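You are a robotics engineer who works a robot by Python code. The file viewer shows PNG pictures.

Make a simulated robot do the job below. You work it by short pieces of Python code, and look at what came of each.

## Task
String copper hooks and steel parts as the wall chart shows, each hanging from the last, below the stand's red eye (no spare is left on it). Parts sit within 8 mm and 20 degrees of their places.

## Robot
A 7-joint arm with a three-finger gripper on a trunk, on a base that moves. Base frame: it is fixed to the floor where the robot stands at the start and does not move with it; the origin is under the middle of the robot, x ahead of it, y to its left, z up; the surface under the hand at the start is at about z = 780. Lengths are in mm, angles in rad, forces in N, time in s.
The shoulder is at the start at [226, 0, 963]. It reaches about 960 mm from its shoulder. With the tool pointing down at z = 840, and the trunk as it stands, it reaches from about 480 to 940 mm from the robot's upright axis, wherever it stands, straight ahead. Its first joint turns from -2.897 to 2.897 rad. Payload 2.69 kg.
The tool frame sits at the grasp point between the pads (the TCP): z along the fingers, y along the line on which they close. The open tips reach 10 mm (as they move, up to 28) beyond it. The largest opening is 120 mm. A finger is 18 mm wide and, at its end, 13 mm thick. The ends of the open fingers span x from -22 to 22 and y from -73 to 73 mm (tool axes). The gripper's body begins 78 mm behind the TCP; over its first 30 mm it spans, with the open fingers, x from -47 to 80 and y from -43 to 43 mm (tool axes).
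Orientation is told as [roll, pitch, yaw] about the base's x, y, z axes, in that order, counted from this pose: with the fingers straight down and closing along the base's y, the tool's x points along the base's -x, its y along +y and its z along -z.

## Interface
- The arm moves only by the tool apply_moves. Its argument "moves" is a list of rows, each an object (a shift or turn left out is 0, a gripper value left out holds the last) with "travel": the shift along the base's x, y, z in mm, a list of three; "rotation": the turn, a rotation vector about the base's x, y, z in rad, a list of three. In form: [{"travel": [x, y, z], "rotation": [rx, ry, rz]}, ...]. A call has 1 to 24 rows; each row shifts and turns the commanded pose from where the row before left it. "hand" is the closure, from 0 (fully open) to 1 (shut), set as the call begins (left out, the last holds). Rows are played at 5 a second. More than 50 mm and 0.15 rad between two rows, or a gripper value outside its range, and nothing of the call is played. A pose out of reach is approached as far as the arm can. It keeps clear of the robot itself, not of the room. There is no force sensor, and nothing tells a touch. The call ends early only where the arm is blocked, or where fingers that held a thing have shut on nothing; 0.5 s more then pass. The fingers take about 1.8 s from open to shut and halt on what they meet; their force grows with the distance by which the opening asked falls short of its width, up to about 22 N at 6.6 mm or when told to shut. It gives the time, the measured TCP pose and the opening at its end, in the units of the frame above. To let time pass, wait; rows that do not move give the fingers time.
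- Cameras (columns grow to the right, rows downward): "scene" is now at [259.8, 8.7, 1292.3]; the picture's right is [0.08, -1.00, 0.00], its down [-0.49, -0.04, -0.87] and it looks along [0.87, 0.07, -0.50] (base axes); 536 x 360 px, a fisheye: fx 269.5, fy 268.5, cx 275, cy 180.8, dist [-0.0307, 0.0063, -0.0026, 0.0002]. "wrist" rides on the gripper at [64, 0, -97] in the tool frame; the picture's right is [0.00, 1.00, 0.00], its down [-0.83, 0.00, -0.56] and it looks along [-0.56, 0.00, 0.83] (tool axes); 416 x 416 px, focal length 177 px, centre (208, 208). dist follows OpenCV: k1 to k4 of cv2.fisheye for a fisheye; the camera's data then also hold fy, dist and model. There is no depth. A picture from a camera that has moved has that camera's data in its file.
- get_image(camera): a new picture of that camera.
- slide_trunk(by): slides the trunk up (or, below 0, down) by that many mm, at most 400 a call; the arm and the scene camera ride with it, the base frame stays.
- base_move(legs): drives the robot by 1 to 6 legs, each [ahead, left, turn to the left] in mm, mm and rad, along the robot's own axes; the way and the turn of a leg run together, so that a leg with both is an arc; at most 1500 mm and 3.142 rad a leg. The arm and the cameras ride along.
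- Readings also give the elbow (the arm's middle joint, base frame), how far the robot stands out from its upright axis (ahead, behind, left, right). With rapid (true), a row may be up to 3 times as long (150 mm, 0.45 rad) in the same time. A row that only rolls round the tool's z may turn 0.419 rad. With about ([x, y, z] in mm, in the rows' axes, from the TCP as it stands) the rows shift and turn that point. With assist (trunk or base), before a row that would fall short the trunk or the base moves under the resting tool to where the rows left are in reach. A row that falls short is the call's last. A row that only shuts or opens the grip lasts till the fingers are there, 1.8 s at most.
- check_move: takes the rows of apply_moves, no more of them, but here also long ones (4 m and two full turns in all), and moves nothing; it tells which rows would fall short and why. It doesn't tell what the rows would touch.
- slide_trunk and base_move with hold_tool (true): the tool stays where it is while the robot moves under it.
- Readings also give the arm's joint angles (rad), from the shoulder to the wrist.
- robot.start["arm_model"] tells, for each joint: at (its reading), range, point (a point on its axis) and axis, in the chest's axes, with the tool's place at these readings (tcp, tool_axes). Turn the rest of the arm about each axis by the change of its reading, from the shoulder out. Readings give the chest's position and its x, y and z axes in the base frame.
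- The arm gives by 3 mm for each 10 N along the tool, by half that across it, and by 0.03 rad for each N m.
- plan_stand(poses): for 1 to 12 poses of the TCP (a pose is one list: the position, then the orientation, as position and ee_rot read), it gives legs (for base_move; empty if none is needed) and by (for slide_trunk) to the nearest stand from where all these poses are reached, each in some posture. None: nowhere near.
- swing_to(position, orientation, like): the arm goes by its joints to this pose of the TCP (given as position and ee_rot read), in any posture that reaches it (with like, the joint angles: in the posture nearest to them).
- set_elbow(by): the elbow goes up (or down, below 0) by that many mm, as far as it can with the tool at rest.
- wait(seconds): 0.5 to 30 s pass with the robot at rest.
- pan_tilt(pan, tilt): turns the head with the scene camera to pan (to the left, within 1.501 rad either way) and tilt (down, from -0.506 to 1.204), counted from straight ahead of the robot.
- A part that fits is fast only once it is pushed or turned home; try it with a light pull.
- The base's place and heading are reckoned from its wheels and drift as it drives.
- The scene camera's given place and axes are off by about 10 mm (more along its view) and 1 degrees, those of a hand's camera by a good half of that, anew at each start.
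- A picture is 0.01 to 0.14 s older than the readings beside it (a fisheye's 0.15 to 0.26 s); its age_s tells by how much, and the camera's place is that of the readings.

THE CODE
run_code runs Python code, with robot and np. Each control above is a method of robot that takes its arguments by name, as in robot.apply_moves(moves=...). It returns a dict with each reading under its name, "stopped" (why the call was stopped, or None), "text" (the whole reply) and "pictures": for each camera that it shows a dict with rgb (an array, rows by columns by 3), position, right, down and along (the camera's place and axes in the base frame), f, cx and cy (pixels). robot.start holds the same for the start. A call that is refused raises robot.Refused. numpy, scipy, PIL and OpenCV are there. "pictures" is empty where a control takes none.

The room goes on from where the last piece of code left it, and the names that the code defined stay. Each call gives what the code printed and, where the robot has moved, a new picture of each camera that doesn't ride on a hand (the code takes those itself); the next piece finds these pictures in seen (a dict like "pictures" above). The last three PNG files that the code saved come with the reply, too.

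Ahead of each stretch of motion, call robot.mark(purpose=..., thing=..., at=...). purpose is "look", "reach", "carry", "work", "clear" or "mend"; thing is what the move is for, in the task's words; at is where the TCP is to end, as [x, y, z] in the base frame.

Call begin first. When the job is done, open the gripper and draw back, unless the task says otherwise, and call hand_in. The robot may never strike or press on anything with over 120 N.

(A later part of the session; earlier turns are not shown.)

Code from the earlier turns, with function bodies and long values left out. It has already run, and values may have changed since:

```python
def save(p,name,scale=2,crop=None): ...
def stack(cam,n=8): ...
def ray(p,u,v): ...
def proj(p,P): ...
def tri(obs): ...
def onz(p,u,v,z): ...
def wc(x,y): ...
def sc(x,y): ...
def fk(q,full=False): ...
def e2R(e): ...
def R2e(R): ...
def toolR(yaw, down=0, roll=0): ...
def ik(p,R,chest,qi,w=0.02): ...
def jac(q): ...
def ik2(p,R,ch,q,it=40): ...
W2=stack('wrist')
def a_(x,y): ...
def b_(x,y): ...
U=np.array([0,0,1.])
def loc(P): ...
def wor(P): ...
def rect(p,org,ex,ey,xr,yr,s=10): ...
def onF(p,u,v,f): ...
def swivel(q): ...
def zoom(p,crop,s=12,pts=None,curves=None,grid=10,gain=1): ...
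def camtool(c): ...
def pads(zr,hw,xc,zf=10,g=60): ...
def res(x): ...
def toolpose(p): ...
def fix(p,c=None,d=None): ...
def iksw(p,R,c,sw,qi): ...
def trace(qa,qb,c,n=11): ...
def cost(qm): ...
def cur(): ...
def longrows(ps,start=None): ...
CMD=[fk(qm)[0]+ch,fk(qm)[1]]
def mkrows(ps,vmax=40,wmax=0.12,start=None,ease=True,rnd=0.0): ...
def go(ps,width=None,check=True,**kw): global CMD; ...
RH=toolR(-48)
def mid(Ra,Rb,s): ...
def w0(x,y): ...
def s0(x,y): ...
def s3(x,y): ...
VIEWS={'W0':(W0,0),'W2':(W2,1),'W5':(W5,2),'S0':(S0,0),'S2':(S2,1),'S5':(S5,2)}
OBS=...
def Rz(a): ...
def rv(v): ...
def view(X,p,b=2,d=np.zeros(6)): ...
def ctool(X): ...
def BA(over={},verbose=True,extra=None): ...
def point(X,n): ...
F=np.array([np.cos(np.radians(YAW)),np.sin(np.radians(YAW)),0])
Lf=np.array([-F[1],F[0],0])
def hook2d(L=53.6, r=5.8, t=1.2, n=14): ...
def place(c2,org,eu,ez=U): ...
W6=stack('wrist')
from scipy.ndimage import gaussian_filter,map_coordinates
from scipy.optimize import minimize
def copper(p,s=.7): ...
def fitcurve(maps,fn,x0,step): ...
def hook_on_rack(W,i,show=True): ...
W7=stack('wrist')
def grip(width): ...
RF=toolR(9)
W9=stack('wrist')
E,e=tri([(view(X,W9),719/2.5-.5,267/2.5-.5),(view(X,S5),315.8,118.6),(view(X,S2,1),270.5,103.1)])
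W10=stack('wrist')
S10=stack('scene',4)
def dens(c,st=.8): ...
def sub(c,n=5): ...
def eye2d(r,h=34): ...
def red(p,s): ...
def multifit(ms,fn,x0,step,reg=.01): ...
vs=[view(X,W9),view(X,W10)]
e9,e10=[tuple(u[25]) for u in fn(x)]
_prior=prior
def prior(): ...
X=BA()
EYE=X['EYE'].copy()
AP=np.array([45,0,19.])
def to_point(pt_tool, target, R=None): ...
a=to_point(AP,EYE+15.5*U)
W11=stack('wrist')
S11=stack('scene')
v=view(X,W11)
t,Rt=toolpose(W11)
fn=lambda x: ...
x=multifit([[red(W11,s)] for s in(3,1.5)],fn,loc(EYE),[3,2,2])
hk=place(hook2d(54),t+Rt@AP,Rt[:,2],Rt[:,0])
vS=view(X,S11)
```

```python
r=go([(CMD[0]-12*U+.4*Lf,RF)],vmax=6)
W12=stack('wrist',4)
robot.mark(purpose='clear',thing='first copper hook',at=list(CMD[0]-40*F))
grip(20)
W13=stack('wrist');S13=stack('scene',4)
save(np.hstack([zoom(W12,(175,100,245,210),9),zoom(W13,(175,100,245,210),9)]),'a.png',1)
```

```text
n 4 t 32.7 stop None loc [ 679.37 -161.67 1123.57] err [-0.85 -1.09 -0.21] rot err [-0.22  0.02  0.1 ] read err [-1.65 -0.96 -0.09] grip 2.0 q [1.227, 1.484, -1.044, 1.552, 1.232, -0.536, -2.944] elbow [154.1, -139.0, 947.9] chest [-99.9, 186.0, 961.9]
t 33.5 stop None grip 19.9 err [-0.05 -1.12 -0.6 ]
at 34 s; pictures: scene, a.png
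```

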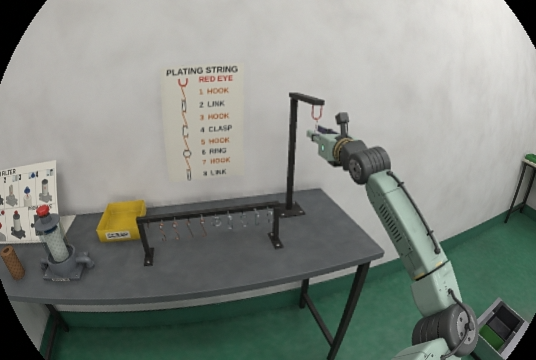

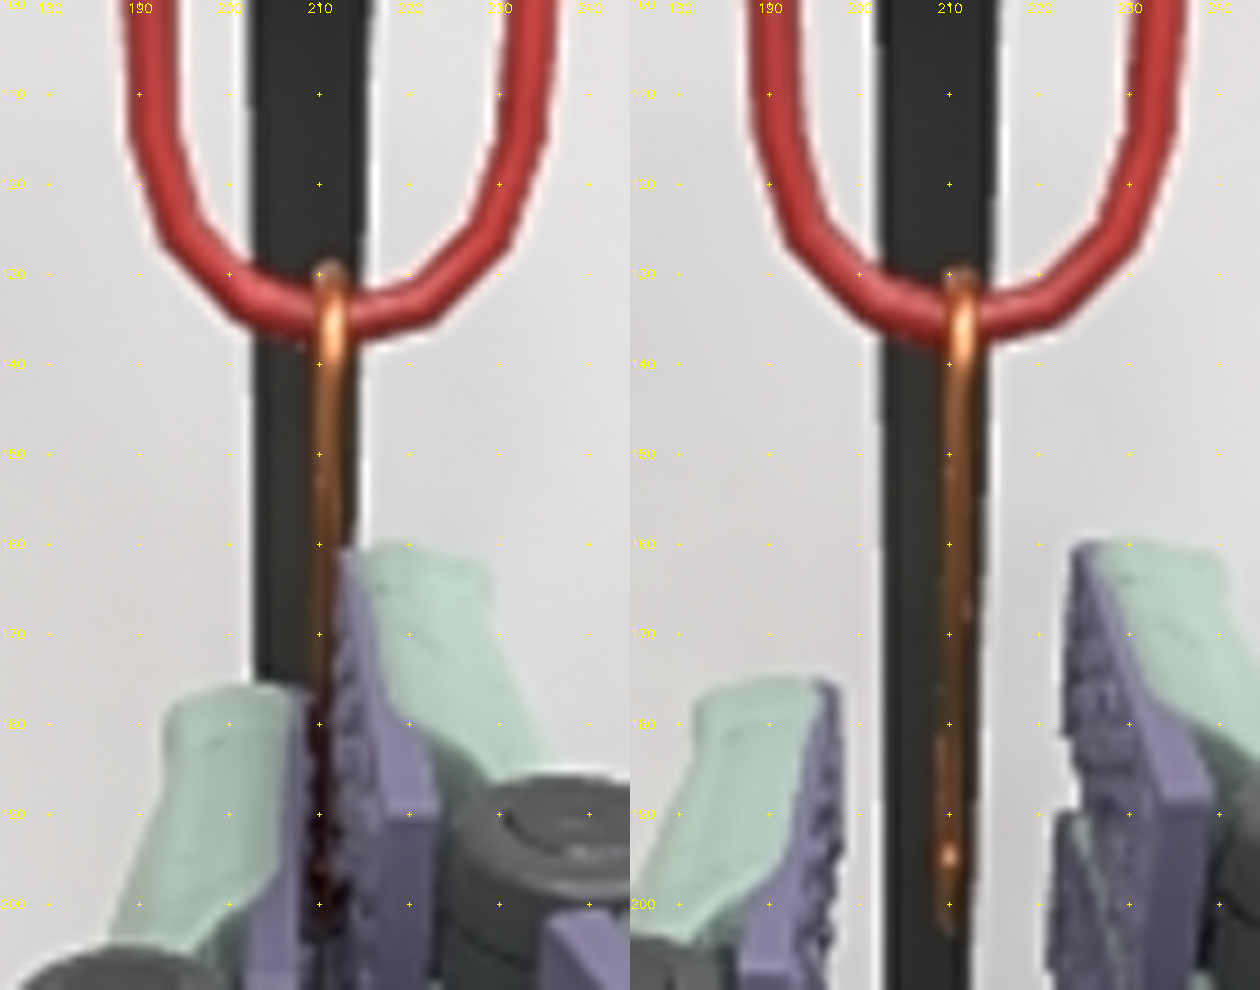

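```python
im=rect(view(X,W2,1,X['dW2']),F*loc(X['org'])[0],-Lf,U,(-150,40),(868,928),8)
TL=point(X,'t-4');G=TL-28*U-20*F
r=go([(CMD[0]-35*F,RF)],vmax=20)
robot.mark(purpose='reach',thing='first steel link',at=list(G))
r=go([(wor([603,-110,1055]),RF),(G-42*F+15*U-15*Lf,RF),(G-32*F,RF)],vmax=[36,36,22],rnd=.4)
W14=stack('wrist');save(im,'r.png',1);save(zoom(W14,(110,115,310,215),8),'a.png',1)
```

```text
n 2 t 34.5 stop None loc [ 645.63 -160.65 1122.94] err [ 0.4  -0.07 -0.85] rot err [-0.18 -0.02  0.21] read err [-0.43  0.54  0.21] grip 19.9 q [1.309, 1.456, -1.025, 1.66, 1.225, -0.569, -2.916] elbow [124.1, -152.2, 937.3] chest [-99.7, 186.0, 961.8]
n 10 t 36.9 stop None loc [608.02  14.06 889.78] err [ 1.99 -0.55 -0.33] rot err [-0.21 -0.05  0.21] read err [ 1.15 -0.52 -0.91] grip 19.9 q [1.403, 0.801, -1.365, 2.203, 0.325, -0.667, -2.599] elbow [80.7, -64.7, 718.1] chest [-100.0, 186.1, 960.7]
at 37 s; pictures: scene, r.png, a.png
```

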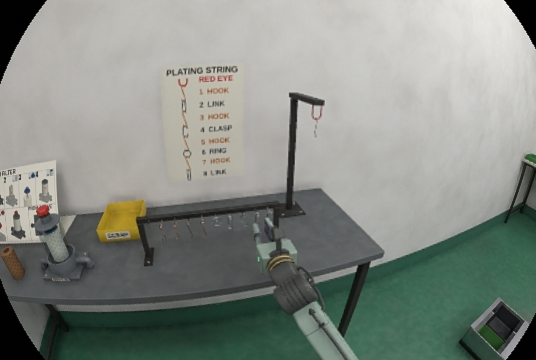

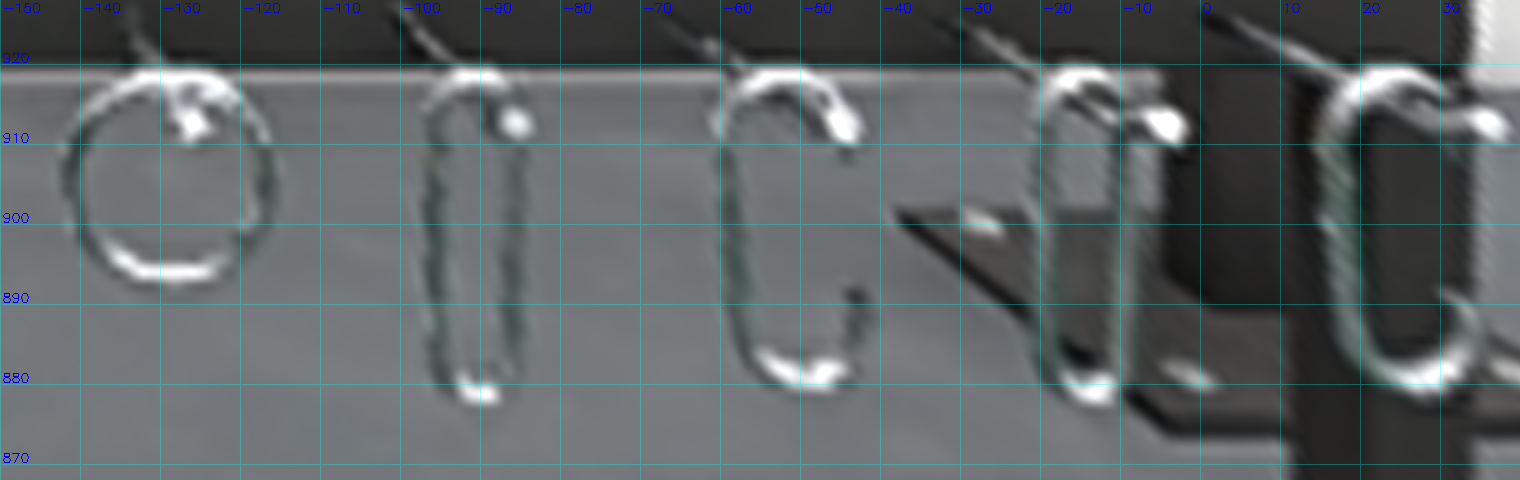

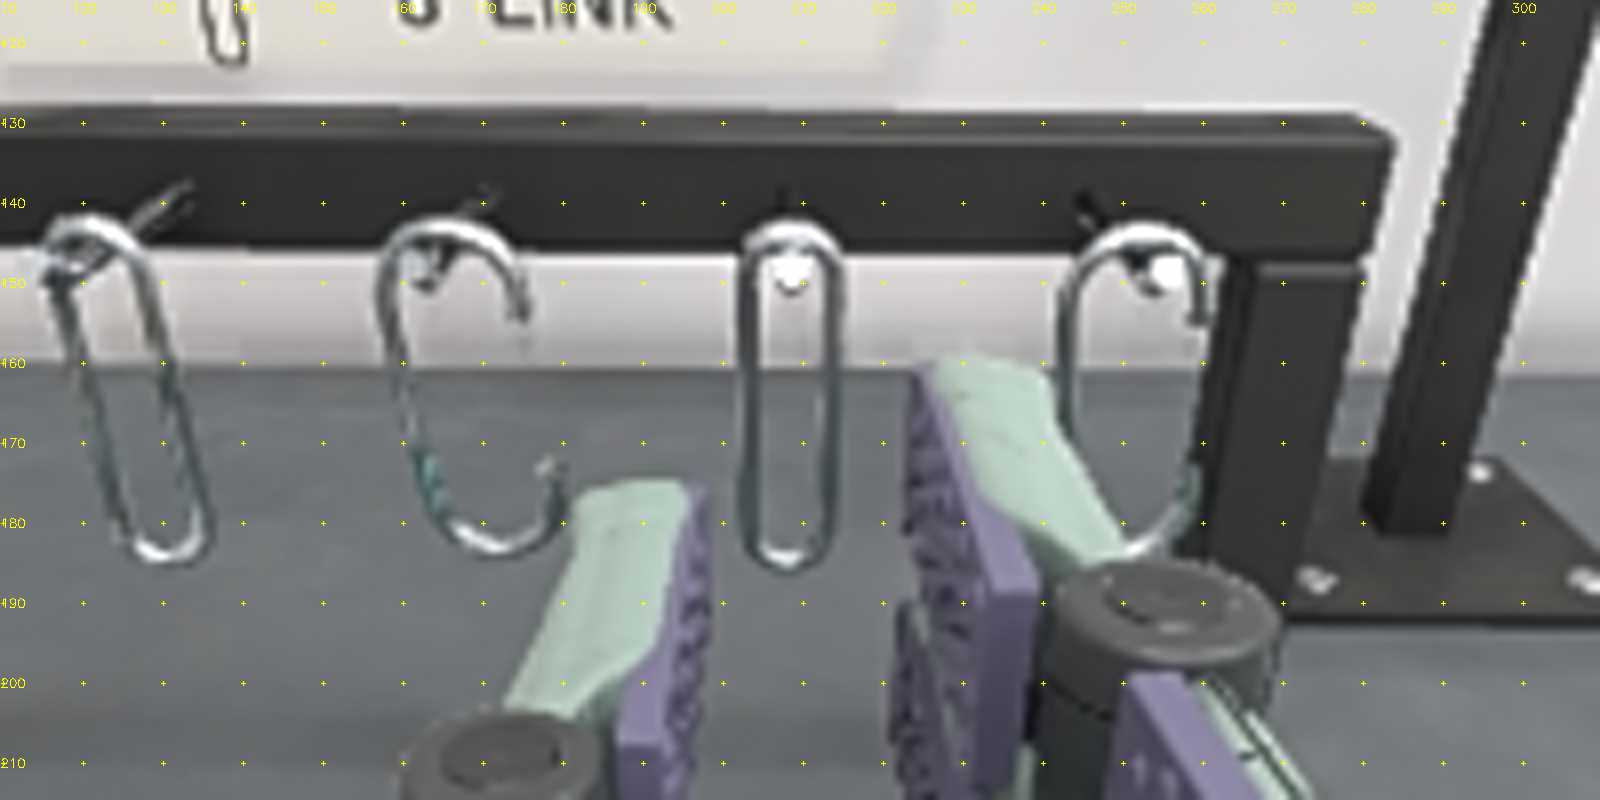

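```python
VIEWS['W14']=(W14,2)
OBS['W14']={'t-4':(208.6,144),'t-3':(164,143.6),'t-2':(119.6,143),'t-5':(253.2,144.3),'FTR':(284.3,131.6),'BTR':(279.2,128.7),'SFL':(274.2,187),'SBR':(294.6,173.6),'k-4':(208.5,148.3),'k-5':(255.7,148.6)}
X=BA(verbose=['ct','cr','org','yaw','s','EYE']);print(X['dW14'][:3],np.degrees(X['dW14'][3:]),loc(X['org']),loc(X['EYE']))
v=view(X,W14,2,X['dW14']);K=ctool(X)
def w2t(v,P):
    Rv=np.array([v['right'],v['down'],v['along']]);Rk=np.array([K['right'],K['down'],K['along']]).T
    return K['position']+Rk@(Rv@(np.array(P)-v['position']))
f0=loc(point(X,'t-4'))[0]
for n,u in [('top',(208.6,143.7)),('bot',(208,184.8)),('L',(203.2,160)),('R',(213.6,160)),('ctop',(164,143.3)),('cbot',(172.3,183)),('cL1',(157.7,151)),('cL2',(163.2,176)),('cR1',(174.6,153.6)),('cR2',(179.2,177)),('ctip',(177.8,172.8))]:
    P=onF(v,*u,f0);print(n,loc(P),w2t(v,P))
c=(w2t(v,onF(v,203.2,160,f0))+w2t(v,onF(v,213.6,160,f0)))/2;top=w2t(v,onF(v,208.6,143.7,f0))
d=RF@np.array([top[0]-28.5,c[1],c[2]-20]);print(loc(d))
r=go([(CMD[0]+d-14*F,RF),(CMD[0]+d,RF)],vmax=11)
W15=stack('wrist');save(zoom(W15,(160,125,260,225),9),'a.png',1)
```

```text
cost 152.19655471711712 {'W0': 0.44, 'W2': 0.2, 'W5': 0.27, 'S0': 0.21, 'S2': 0.24, 'S5': 0.25, 'W6': 0.24, 'W7': 0.39, 'W9': 0.48, 'W10': 0.11, 'W14': 0.28, 'pad0': 0.29, 'pad1': 0.36}
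ct [3.855, -3.71, -10.738] +- [0.264, 0.227, 0.56]
cr [-0.001, 0.01, -0.002] +- [0.001, 0.002, 0.001]
org [623.503, 267.804, 918.214] +- [0.498, 0.398, 0.363]
yaw [0.157] +- [0.002]
s [38.004] +- [0.059]
EYE [714.788, -50.575, 1165.606] +- [1.654, 0.581, 0.595]
[ 0.21 -0.51  0.16] [ 0.06  0.07 -0.16] [657.72 166.97 918.21] [ 698.08 -161.77 1165.61]
top [657.77  14.75 918.33] [28.51 -1.32 49.67]
bot [657.77  14.84 879.07] [-10.75  -1.5   49.67]
L [657.77  19.46 903.97] [14.16 -6.06 49.67]
R [657.77  10.03 904.03] [14.2   3.36 49.67]
ctop [657.77  53.07 918.38] [ 28.64 -39.64  49.7 ]
cbot [657.77  49.75 880.82] [ -8.92 -36.41  49.7 ]
cL1 [657.77  59.43 911.77] [ 22.05 -46.02  49.7 ]
cL2 [657.77  57.67 888.13] [ -1.59 -44.31  49.71]
cR1 [657.77  44.8  909.59] [ 19.84 -31.4   49.69]
cR2 [657.77  42.51 887.19] [ -2.56 -29.15  49.69]
ctip [657.77  43.49 891.47] [  1.71 -30.12  49.7 ]
[29.67  1.35  0.01]
n 4 t 38.1 stop None loc [636.36  15.05 889.95] err [ 0.66 -0.92 -0.16] rot err [-0.18  0.09  0.27] read err [ 0.52 -0.09 -0.42] grip 19.9 q [1.306, 0.824, -1.318, 2.119, 0.297, -0.653, -2.573] elbow [105.8, -67.1, 724.2] chest [-99.9, 186.1, 960.7]
at 38 s; pictures: scene, a.png
```

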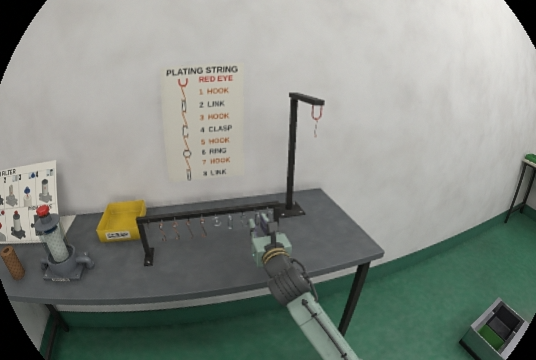

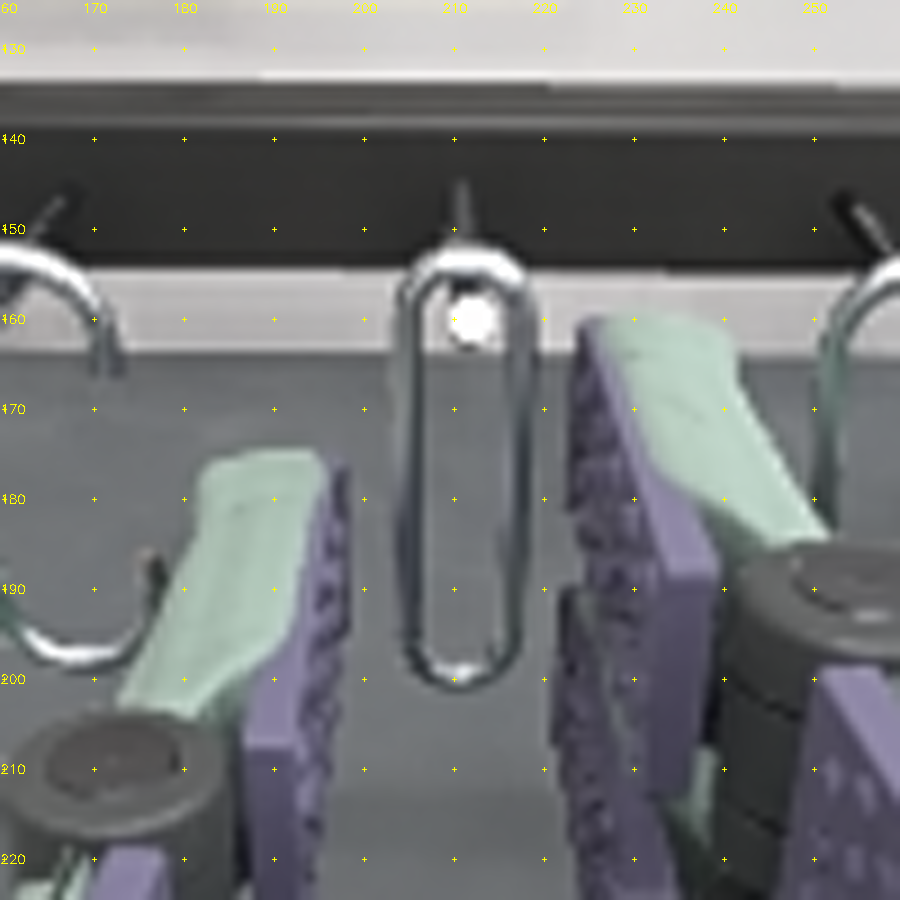

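```python
grip(9.2)
W16=stack('wrist');save(zoom(W16,(160,125,260,225),9),'a.png',1)
```

```text
t 38.8 stop None grip 12.3 err [ 0.77 -0.9  -0.05]
at 39 s; pictures: scene, a.png
```

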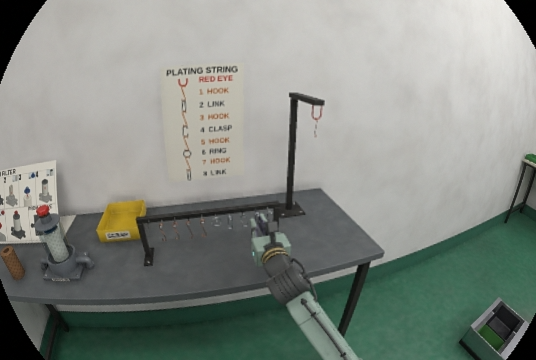

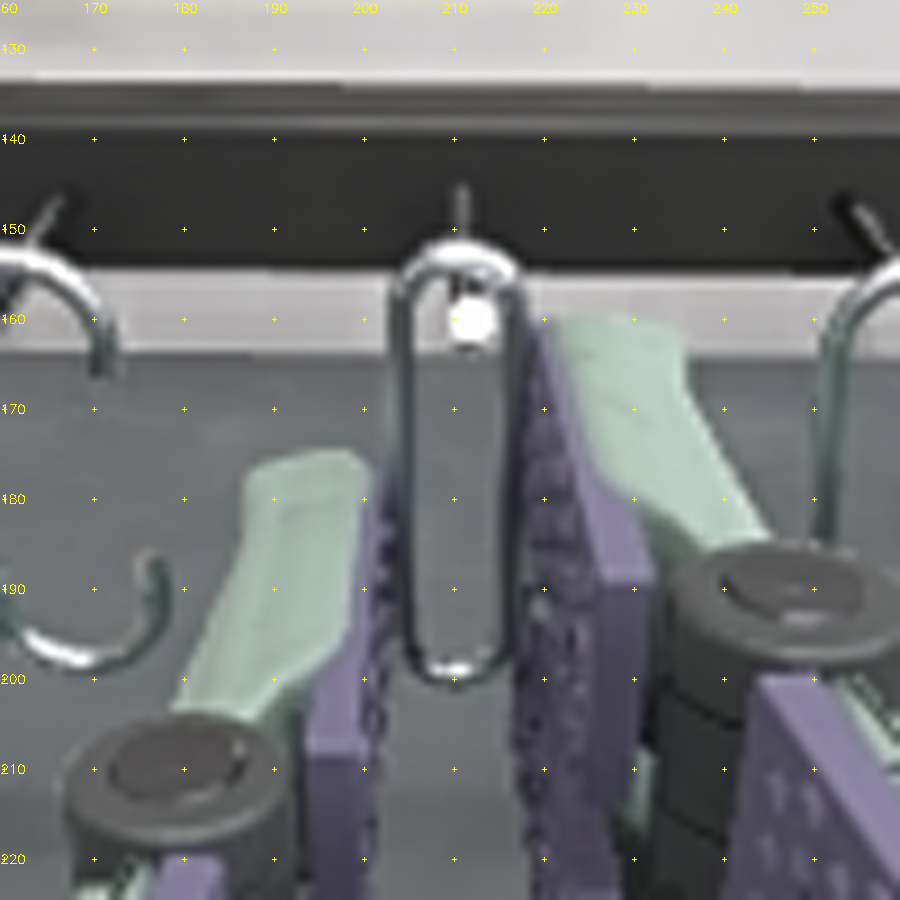

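```python
EYE=X['EYE'].copy();LT=np.array([29,0,21.3]);HB=EYE+(2.85-54.1)*U
tg=HB+13*U-1*F-RF@LT
robot.mark(purpose='carry',thing='first steel link onto hook 1',at=list(tg-10*U))
p=CMD[0].copy()
r=go([(p+6.5*U,RF),(p+8*U-30*F,RF),(p+45*U-42*F-20*Lf,RF),(tg-55*F-15*U+20*Lf,RF),(tg-22*F+.8*Lf,RF)],vmax=[4.5,14,30,42,20],rnd=.2)
W17=stack('wrist');S17=stack('scene',4)
def hookpts(apex,tw=0,dF=0,dL=0):
    ez=U-(dF*F+dL*Lf)/54.1;ez=ez/np.linalg.norm(ez);eu=Rz(tw)@F;eu=eu-ez*(eu@ez)
    return place(hook2d(54.1),apex,eu,ez)
v=view(X,W17)
save(np.hstack([zoom(W17,(180,70,240,210),7),zoom(W17,(180,70,240,210),7,curves=[proj(v,hookpts(HB+54.1*U)),proj(v,place(eye2d(13.15),EYE,Lf))]),zoom(W17,(190,140,230,210),14,gain=1.3)]),'a.png',1)
print(w2t(v,HB),proj(v,[HB,HB+7*U-5.8*F]))
```

```text
n 13 t 41.9 stop None loc [ 654.58 -160.42 1098.96] err [0.8  0.55 0.6 ] rot err [-0.18  0.03  0.35] read err [ 0.08  1.22 -0.06] grip 12.3 q [1.405, 1.67, -1.311, 1.658, 1.223, -0.278, -2.683] elbow [94.7, -162.3, 1004.8] chest [-100.1, 186.1, 960.5]
[15.41  1.67 43.48] [[211.94 160.99]
 [212.3  155.09]]
at 42 s; pictures: scene, a.png
```

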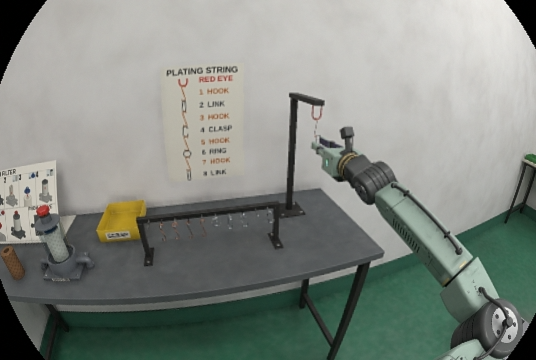

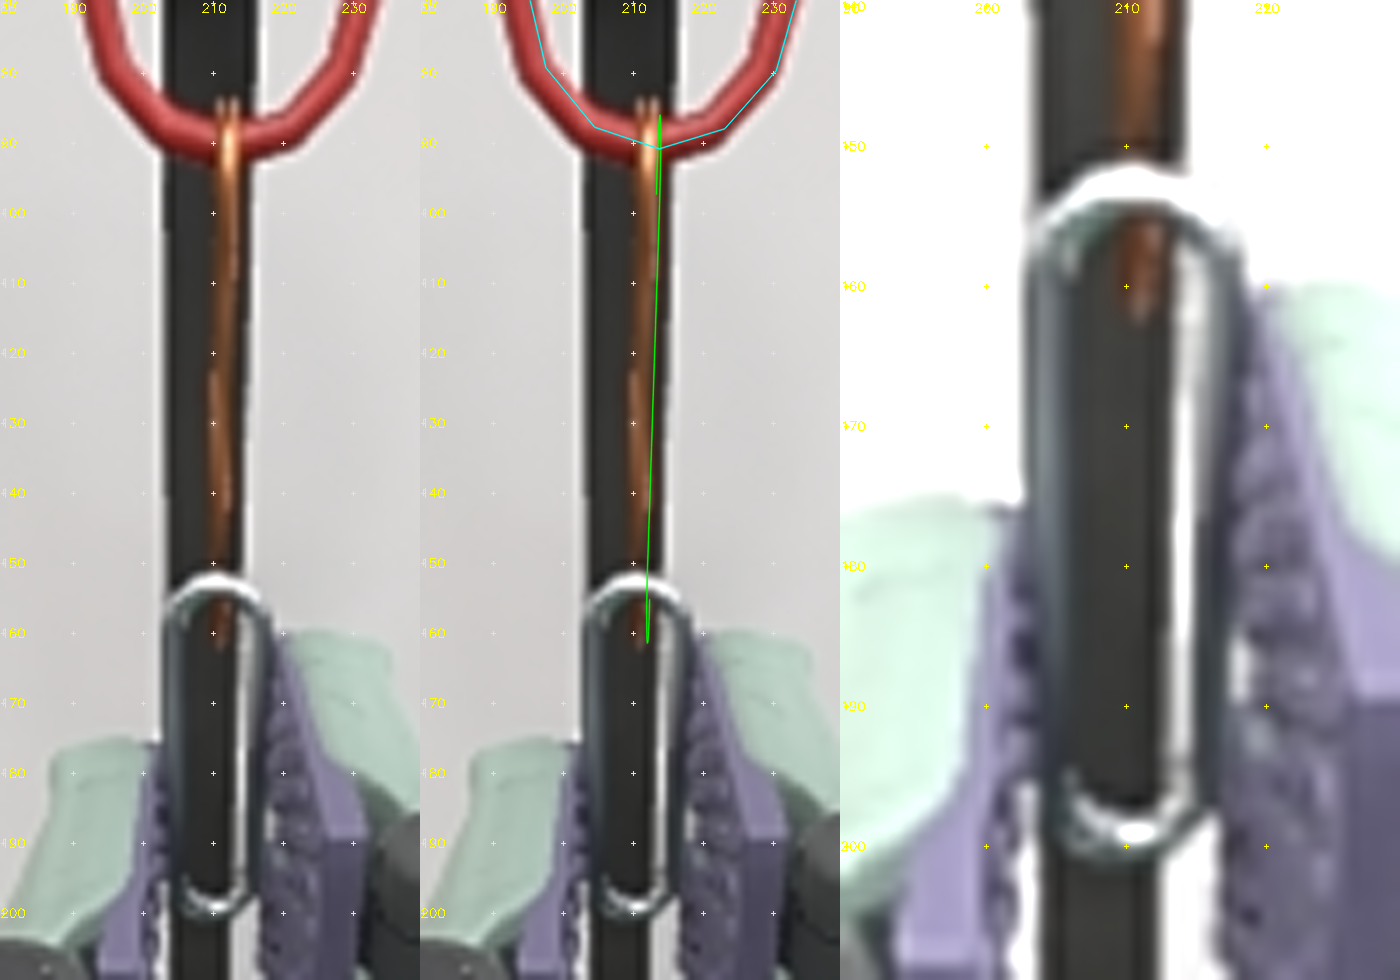

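```python
p=CMD[0].copy()
r=go([(p+8*F-1.0*Lf-.3*U,RF),(p+20.7*F-1.0*Lf-.5*U,RF)],vmax=8)
W18=stack('wrist');S18=stack('scene',4)
def showchain(W,curves,c1=(180,70,240,210),c2=(190,140,230,210),name='a.png'):
    v=view(X,W);s1=980//(c1[3]-c1[1]);s2=980//(c2[3]-c2[1])
    ims=[zoom(W,c1,s1),zoom(W,c1,s1,curves=[proj(v,c) for c in curves]),zoom(W,c2,s2,gain=1.15)];h=max(i.shape[0] for i in ims)
    save(np.hstack([np.pad(i,((0,h-i.shape[0]),(0,0),(0,0))) for i in ims]),name,1);return v
v=showchain(W18,[hookpts(HB+54.1*U),place(eye2d(13.15),EYE,Lf)])
print(w2t(v,HB),proj(v,[HB,HB+7*U-5.8*F]))
fn=lambda x:[proj(v,place(eye2d(13.15),wor(x[:3]),Lf))]
x=multifit([[red(W18,s)] for s in(3,1.5)],fn,loc(EYE),[3,2,2]);print(x,'eye in tool',w2t(v,wor(x)))
```

```text
n 4 t 43.1 stop None loc [ 674.55 -161.16 1098.94] err [0.07 0.81 1.09] rot err [-0.11  0.09  0.25] read err [-1.18  0.25 -0.46] grip 12.3 q [1.351, 1.681, -1.328, 1.595, 1.236, -0.265, -2.7] elbow [114.8, -154.6, 1007.1] chest [-100.0, 186.1, 960.5]
[15.44  0.74 23.5 ] [[211.48 169.63]
 [211.86 163.56]]
[ 699.3  -160.52 1166.77] eye in tool [67.87 -0.4  24.64]
at 43 s; pictures: scene, a.png
```

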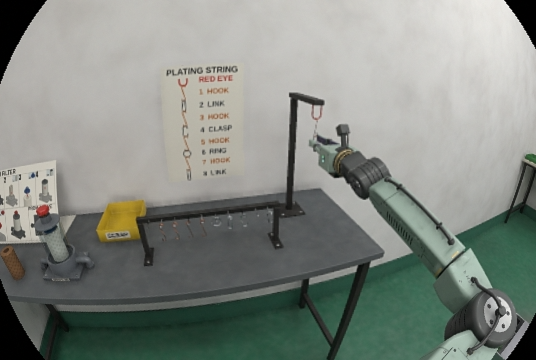

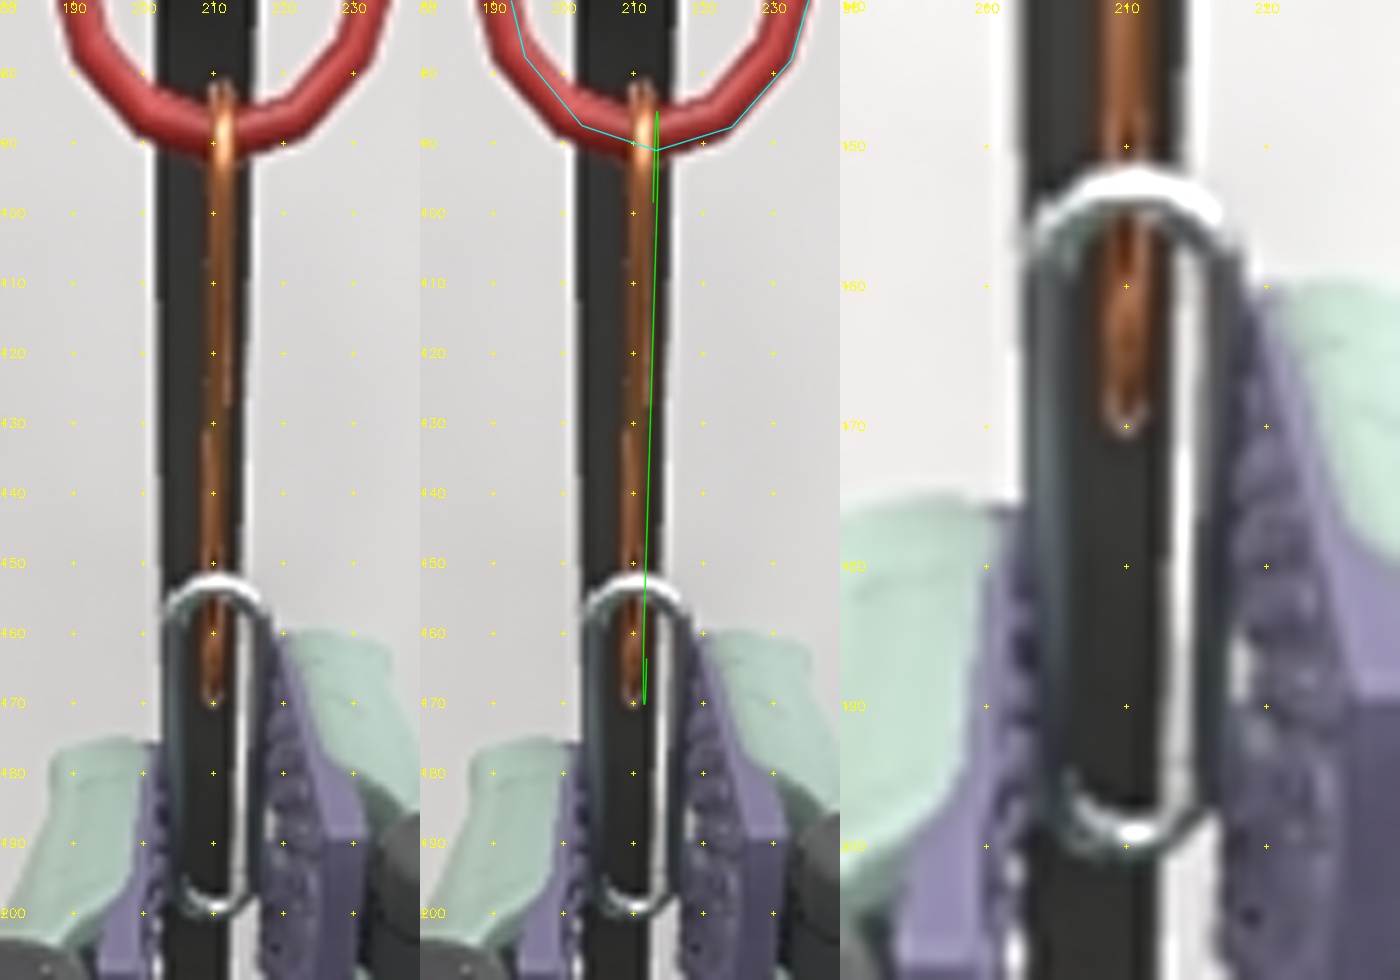

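```python
def rowang(vv): 
    o,d=ray(K,210.5,vv);return np.arctan2(d[0],d[2])
def circ_x(vv,z,rad):
    # height of a circle's centre whose outline (radius rad, sign = up) lies on row vv, at depth z
    a=rowang(vv);return K['position'][0]+(z-K['position'][2])*np.tan(a)-rad/np.cos(a)
for n,W,u,va,vb in [('W13',W13,211,(124,135),(197,208)),('W17',W17,212,(79,90),(157,168)),('W18',W18,211,(76,87),(165,176))]:
    a=W['rgb'][...,0];print(n,va,a[va[0]:va[1],u-1:u+2].mean(1).round(),vb,a[vb[0]:vb[1],u-1].round())
for n,vt,vb,z in [('W7',128.4,201.5,18.6),('W13',129.2,203,18.1),('W17',83.5,162.7,43.5),('W18',80.9,170.8,23.5)]:
    print(n,[(round(circ_x(vt,z+d,6.85)-circ_x(vb,z+d,-6.85)+11.6,2),round(circ_x(vb,z+d,-6.85)-5.8,2)) for d in(-2,0,2)])
for n,vt,vb,z in [('W14',143.7,184.8,49.67),('W15',153.7,200.2,21.4),('W18',153.2,199.4,21.3)]:
    print(n,[(round(circ_x(vt,z+d,0)-circ_x(vb,z+d,0),2),round(circ_x(vt,z+d,0),2)) for d in(-2,0,2)])
```

```text
W13 (124, 135) [ 49.  49.  50.  50.  53.  81. 143. 153. 162. 186. 213.] (197, 208) [99. 91. 82. 76. 76. 78. 72. 46. 42. 43. 42.]
W17 (79, 90) [ 45.  45.  45.  46.  59. 119. 155. 157. 177. 208. 222.] (157, 168) [79. 81. 89. 91. 94. 80. 54. 50. 48. 49. 48.]
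W18 (76, 87) [ 46.  46.  46.  46.  49.  88. 145. 155. 171. 186. 208.] (165, 176) [106.  96.  82.  77.  89. 127.  63.  47.  49.  49.  49.]
W7 [(np.float64(52.53), np.float64(-7.26)), (np.float64(53.43), np.float64(-8.5)), (np.float64(54.33), np.float64(-9.75))]
W13 [(np.float64(53.24), np.float64(-8.37)), (np.float64(54.16), np.float64(-9.64)), (np.float64(55.07), np.float64(-10.9))]
W17 [(np.float64(53.75), np.float64(16.05)), (np.float64(54.5), np.float64(15.34)), (np.float64(55.25), np.float64(14.62))]
W18 [(np.float64(53.78), np.float64(16.88)), (np.float64(54.65), np.float64(16.07)), (np.float64(55.52), np.float64(15.26))]
W14 [(np.float64(38.76), np.float64(29.01)), (np.float64(39.26), np.float64(28.51)), (np.float64(39.76), np.float64(28.01))]
W15 [(np.float64(39.1), np.float64(29.12)), (np.float64(39.72), np.float64(28.51)), (np.float64(40.33), np.float64(27.9))]
W18 [(np.float64(38.64), np.float64(29.5)), (np.float64(39.25), np.float64(28.9)), (np.float64(39.86), np.float64(28.3))]
at 43 s; pictures: none, as the robot has not moved
```

```python
p=CMD[0].copy()
r=go([(p+1.2*F+.2*Lf-3*U,RF),(p+1.7*F+.2*Lf-9.5*U,RF)],vmax=5)
W19=stack('wrist');v=showchain(W19,[hookpts(HB+54.1*U),place(eye2d(13.15),EYE,Lf)],c1=(180,50,240,210),c2=(190,130,230,180));print(w2t(v,HB))
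```

```text
n 2 t 43.7 stop None loc [ 677.05 -161.07 1089.14] err [0.87 0.7  0.79] rot err [-0.15  0.03  0.32] read err [-0.22  0.24 -0.66] grip 12.3 q [1.344, 1.656, -1.33, 1.599, 1.196, -0.265, -2.686] elbow [114.6, -154.5, 1000.1] chest [-100.0, 186.1, 960.4]
[25.23  0.89 21.  ]
at 44 s; pictures: scene, a.png
```

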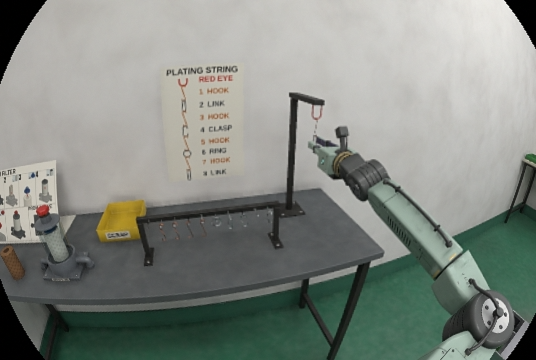

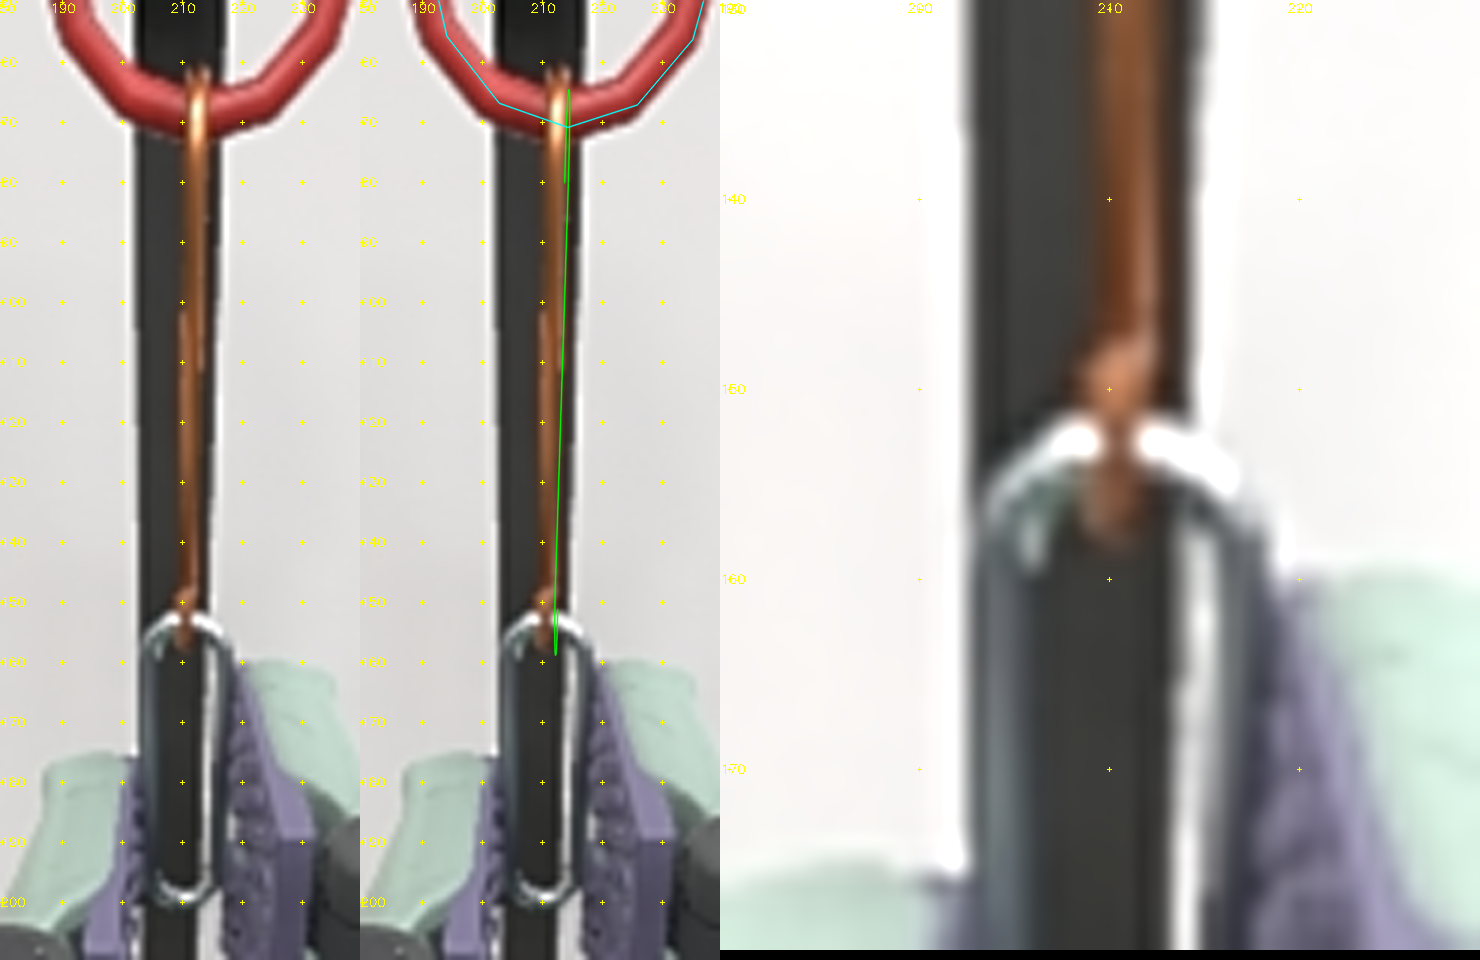

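```python
robot.mark(purpose='clear',thing='first steel link',at=list(CMD[0]-35*F))
grip(19)
W20=stack('wrist');v=showchain(W20,[hookpts(HB+54.1*U),place(eye2d(13.15),EYE,Lf)],c1=(180,50,240,210),c2=(190,140,230,210),name='b.png')
def to_hook(i,name,via):
    G=point(X,'t%d'%i)-45*U-18.7*RH[:,2]
    robot.mark(purpose='reach',thing=name,at=list(G))
    return go([(CMD[0]-35*F,CMD[1])]+via+[(G-62*RH[:,2]-18*F+8*U,RH),(G-26*RH[:,2],RH)],vmax=[20]+[44]*len(via)+[38,18],rnd=.3)
assert copper(W20)[140:150,205:216].max()>15
print(W20['rgb'][175,200:222,1].round())
```

```text
t 44.3 stop None grip 18.5 err [0.9  0.9  0.77]
[208. 210. 221. 102. 126.  96. 126.  56.  44.  48.  48.  48.  43.  68.
 177. 174.  97.  76.  85. 215. 203. 208.]
at 44 s; pictures: scene, b.png
```

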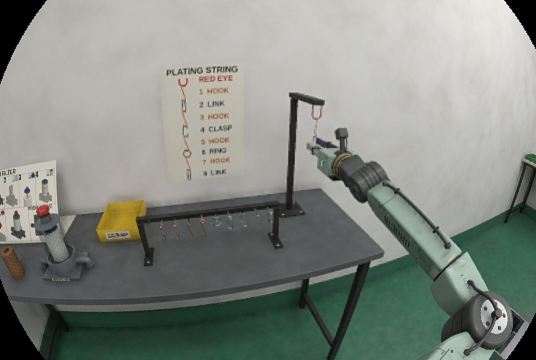

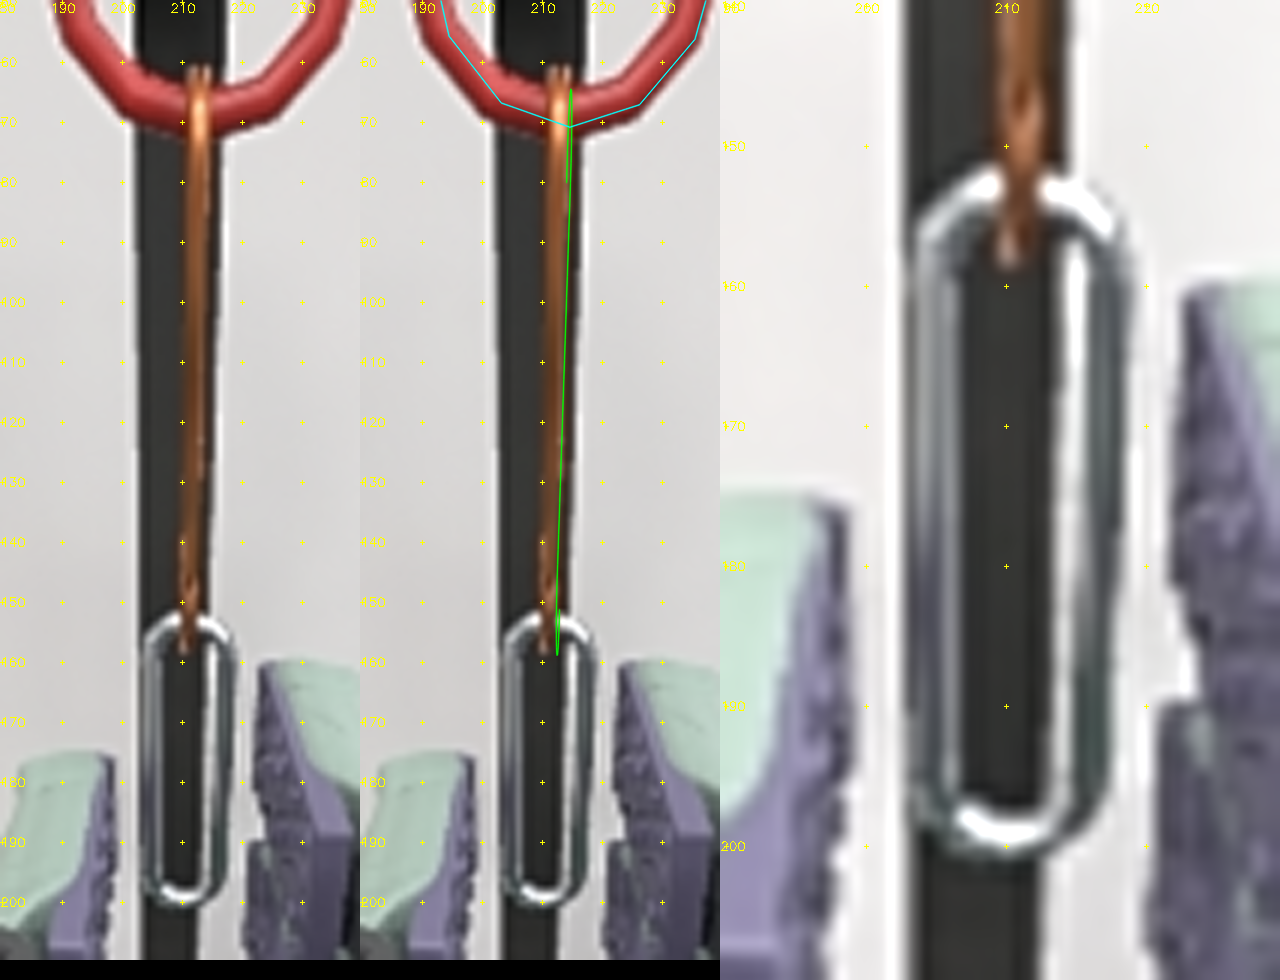

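```python
r=to_hook(3,'second copper hook',[(wor([600,-90,1060]),toolR(5)),(wor([565,200,935]),toolR(-28))])
W21=stack('wrist');tt=hook_on_rack(W21,3)
```

```text
n 19 t 48.5 stop None loc [634.69 319.25 872.15] err [ 1.35  0.78 -1.07] rot err [ 0.13  0.18 -0.19] read err [0.07 0.57 0.59] grip 18.5 q [-0.398, 0.773, -0.562, 1.44, -1.292, -1.855, -2.107] elbow [247.8, 308.8, 723.4] chest [-100.2, 184.7, 959.5]
shift [-1.22 -0.63 -0.58] apex in tool [45.64  0.26 43.83]
at 49 s; pictures: scene, a.png
```

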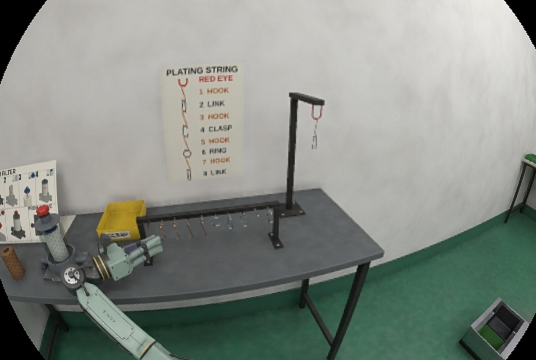

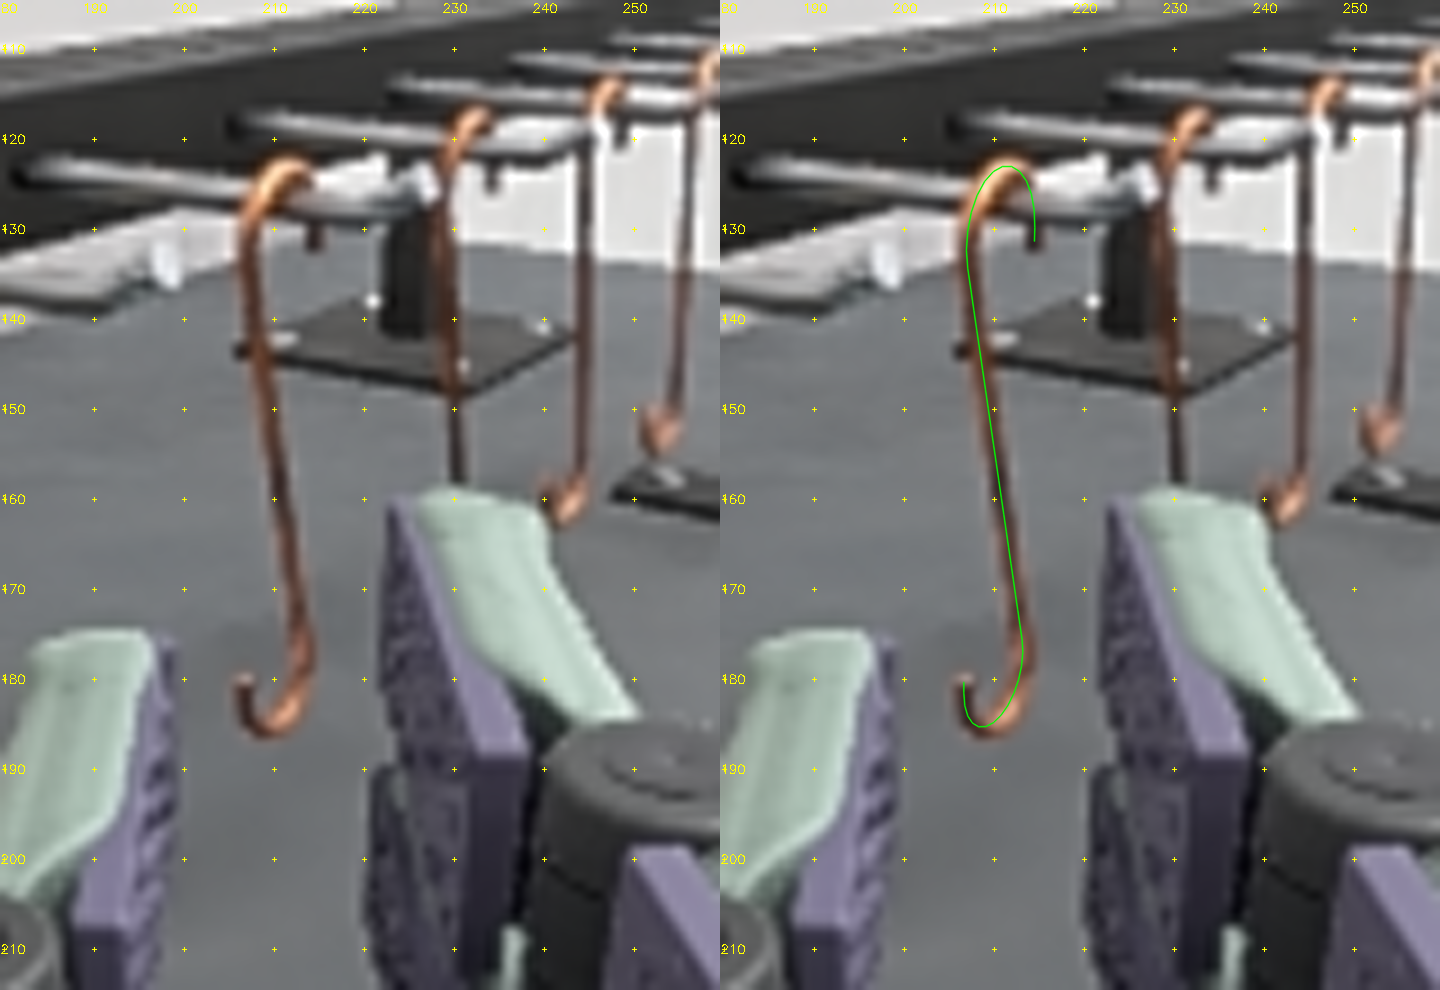

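```python
def take_hook(tt,i):
    go([(CMD[0]+RH@(tt-[45,0,18.8]),RH)],vmax=10)
    Wa=stack('wrist',4);t2=hook_on_rack(Wa,i,False)
    assert abs(t2[1])<2 and abs(t2[2]-19)<2.5 and abs(t2[0]-45)<2
    r=grip(0);Wb=stack('wrist',4)
    save(np.hstack([zoom(Wa,(180,115,250,215),7),zoom(Wb,(180,115,250,215),7)]),'b.png',1)
    assert 1<r['grip_width']<3
    return t2
def carry_hook(tg,R,via):
    p=CMD[0].copy()
    return go([(p+13*U-3*RH[:,2],RH),(p+15*U-3*RH[:,2]-40*F,RH)]+via+[(tg-60*F+18*Lf,R),(tg-24*F,R)],vmax=[7,20]+[44]*len(via)+[40,20],rnd=.25)
def link2d(L=39.3,r=4.72):
    th=np.linspace(0,np.pi,7);top=np.c_[r*np.cos(th),-r+r*np.sin(th)];bot=np.array([0,-L])-top
    return dens(np.vstack([top,bot,top[:1]]))
t2=take_hook(tt,3)
LB=wor([698.3,-160.7,1078.05]);tg=LB+15.5*U-RF@AP
robot.mark(purpose='carry',thing='second copper hook into the link',at=list(tg-12*U))
r=carry_hook(tg,RF,[(wor([580,170,945]),toolR(-25))])
W22=stack('wrist')
CH=[hookpts(LB+(39.3-2.3+54.1)*U),place(link2d(),LB+39.3*U,Lf)]
v=showchain(W22,CH,c1=(180,50,240,210),c2=(190,85,230,155));print(w2t(v,LB),proj(v,[LB]))
```

```text
n 4 t 49.6 stop None loc [648.38 296.74 872.77] err [ 1.62 -0.6  -1.09] rot err [ 0.11  0.08 -0.1 ] read err [ 0.27  0.31 -0.96] grip 18.5 q [-0.401, 0.752, -0.483, 1.445, -1.316, -1.778, -2.114] elbow [242.3, 308.2, 720.2] chest [-100.3, 184.7, 959.4]
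shift [-0.64  0.77 -0.9 ] apex in tool [44.58  0.12 18.95]
t 50.4 stop None grip 1.8 err [ 1.65 -0.59 -1.08]
n 19 t 54.7 stop None loc [ 655.3  -160.27 1048.45] err [ 0.    0.43 -0.1 ] rot err [-0.39 -0.15 -0.27] read err [-0.79 -0.07 -0.65] grip 1.8 q [1.269, 1.232, -1.0, 1.703, 1.086, -0.586, -3.004] elbow [133.7, -134.1, 858.6] chest [-100.3, 184.7, 960.0]
[29.49  0.44 43.08] [[210.82 144.54]]
at 55 s; pictures: scene, b.png, a.png
```

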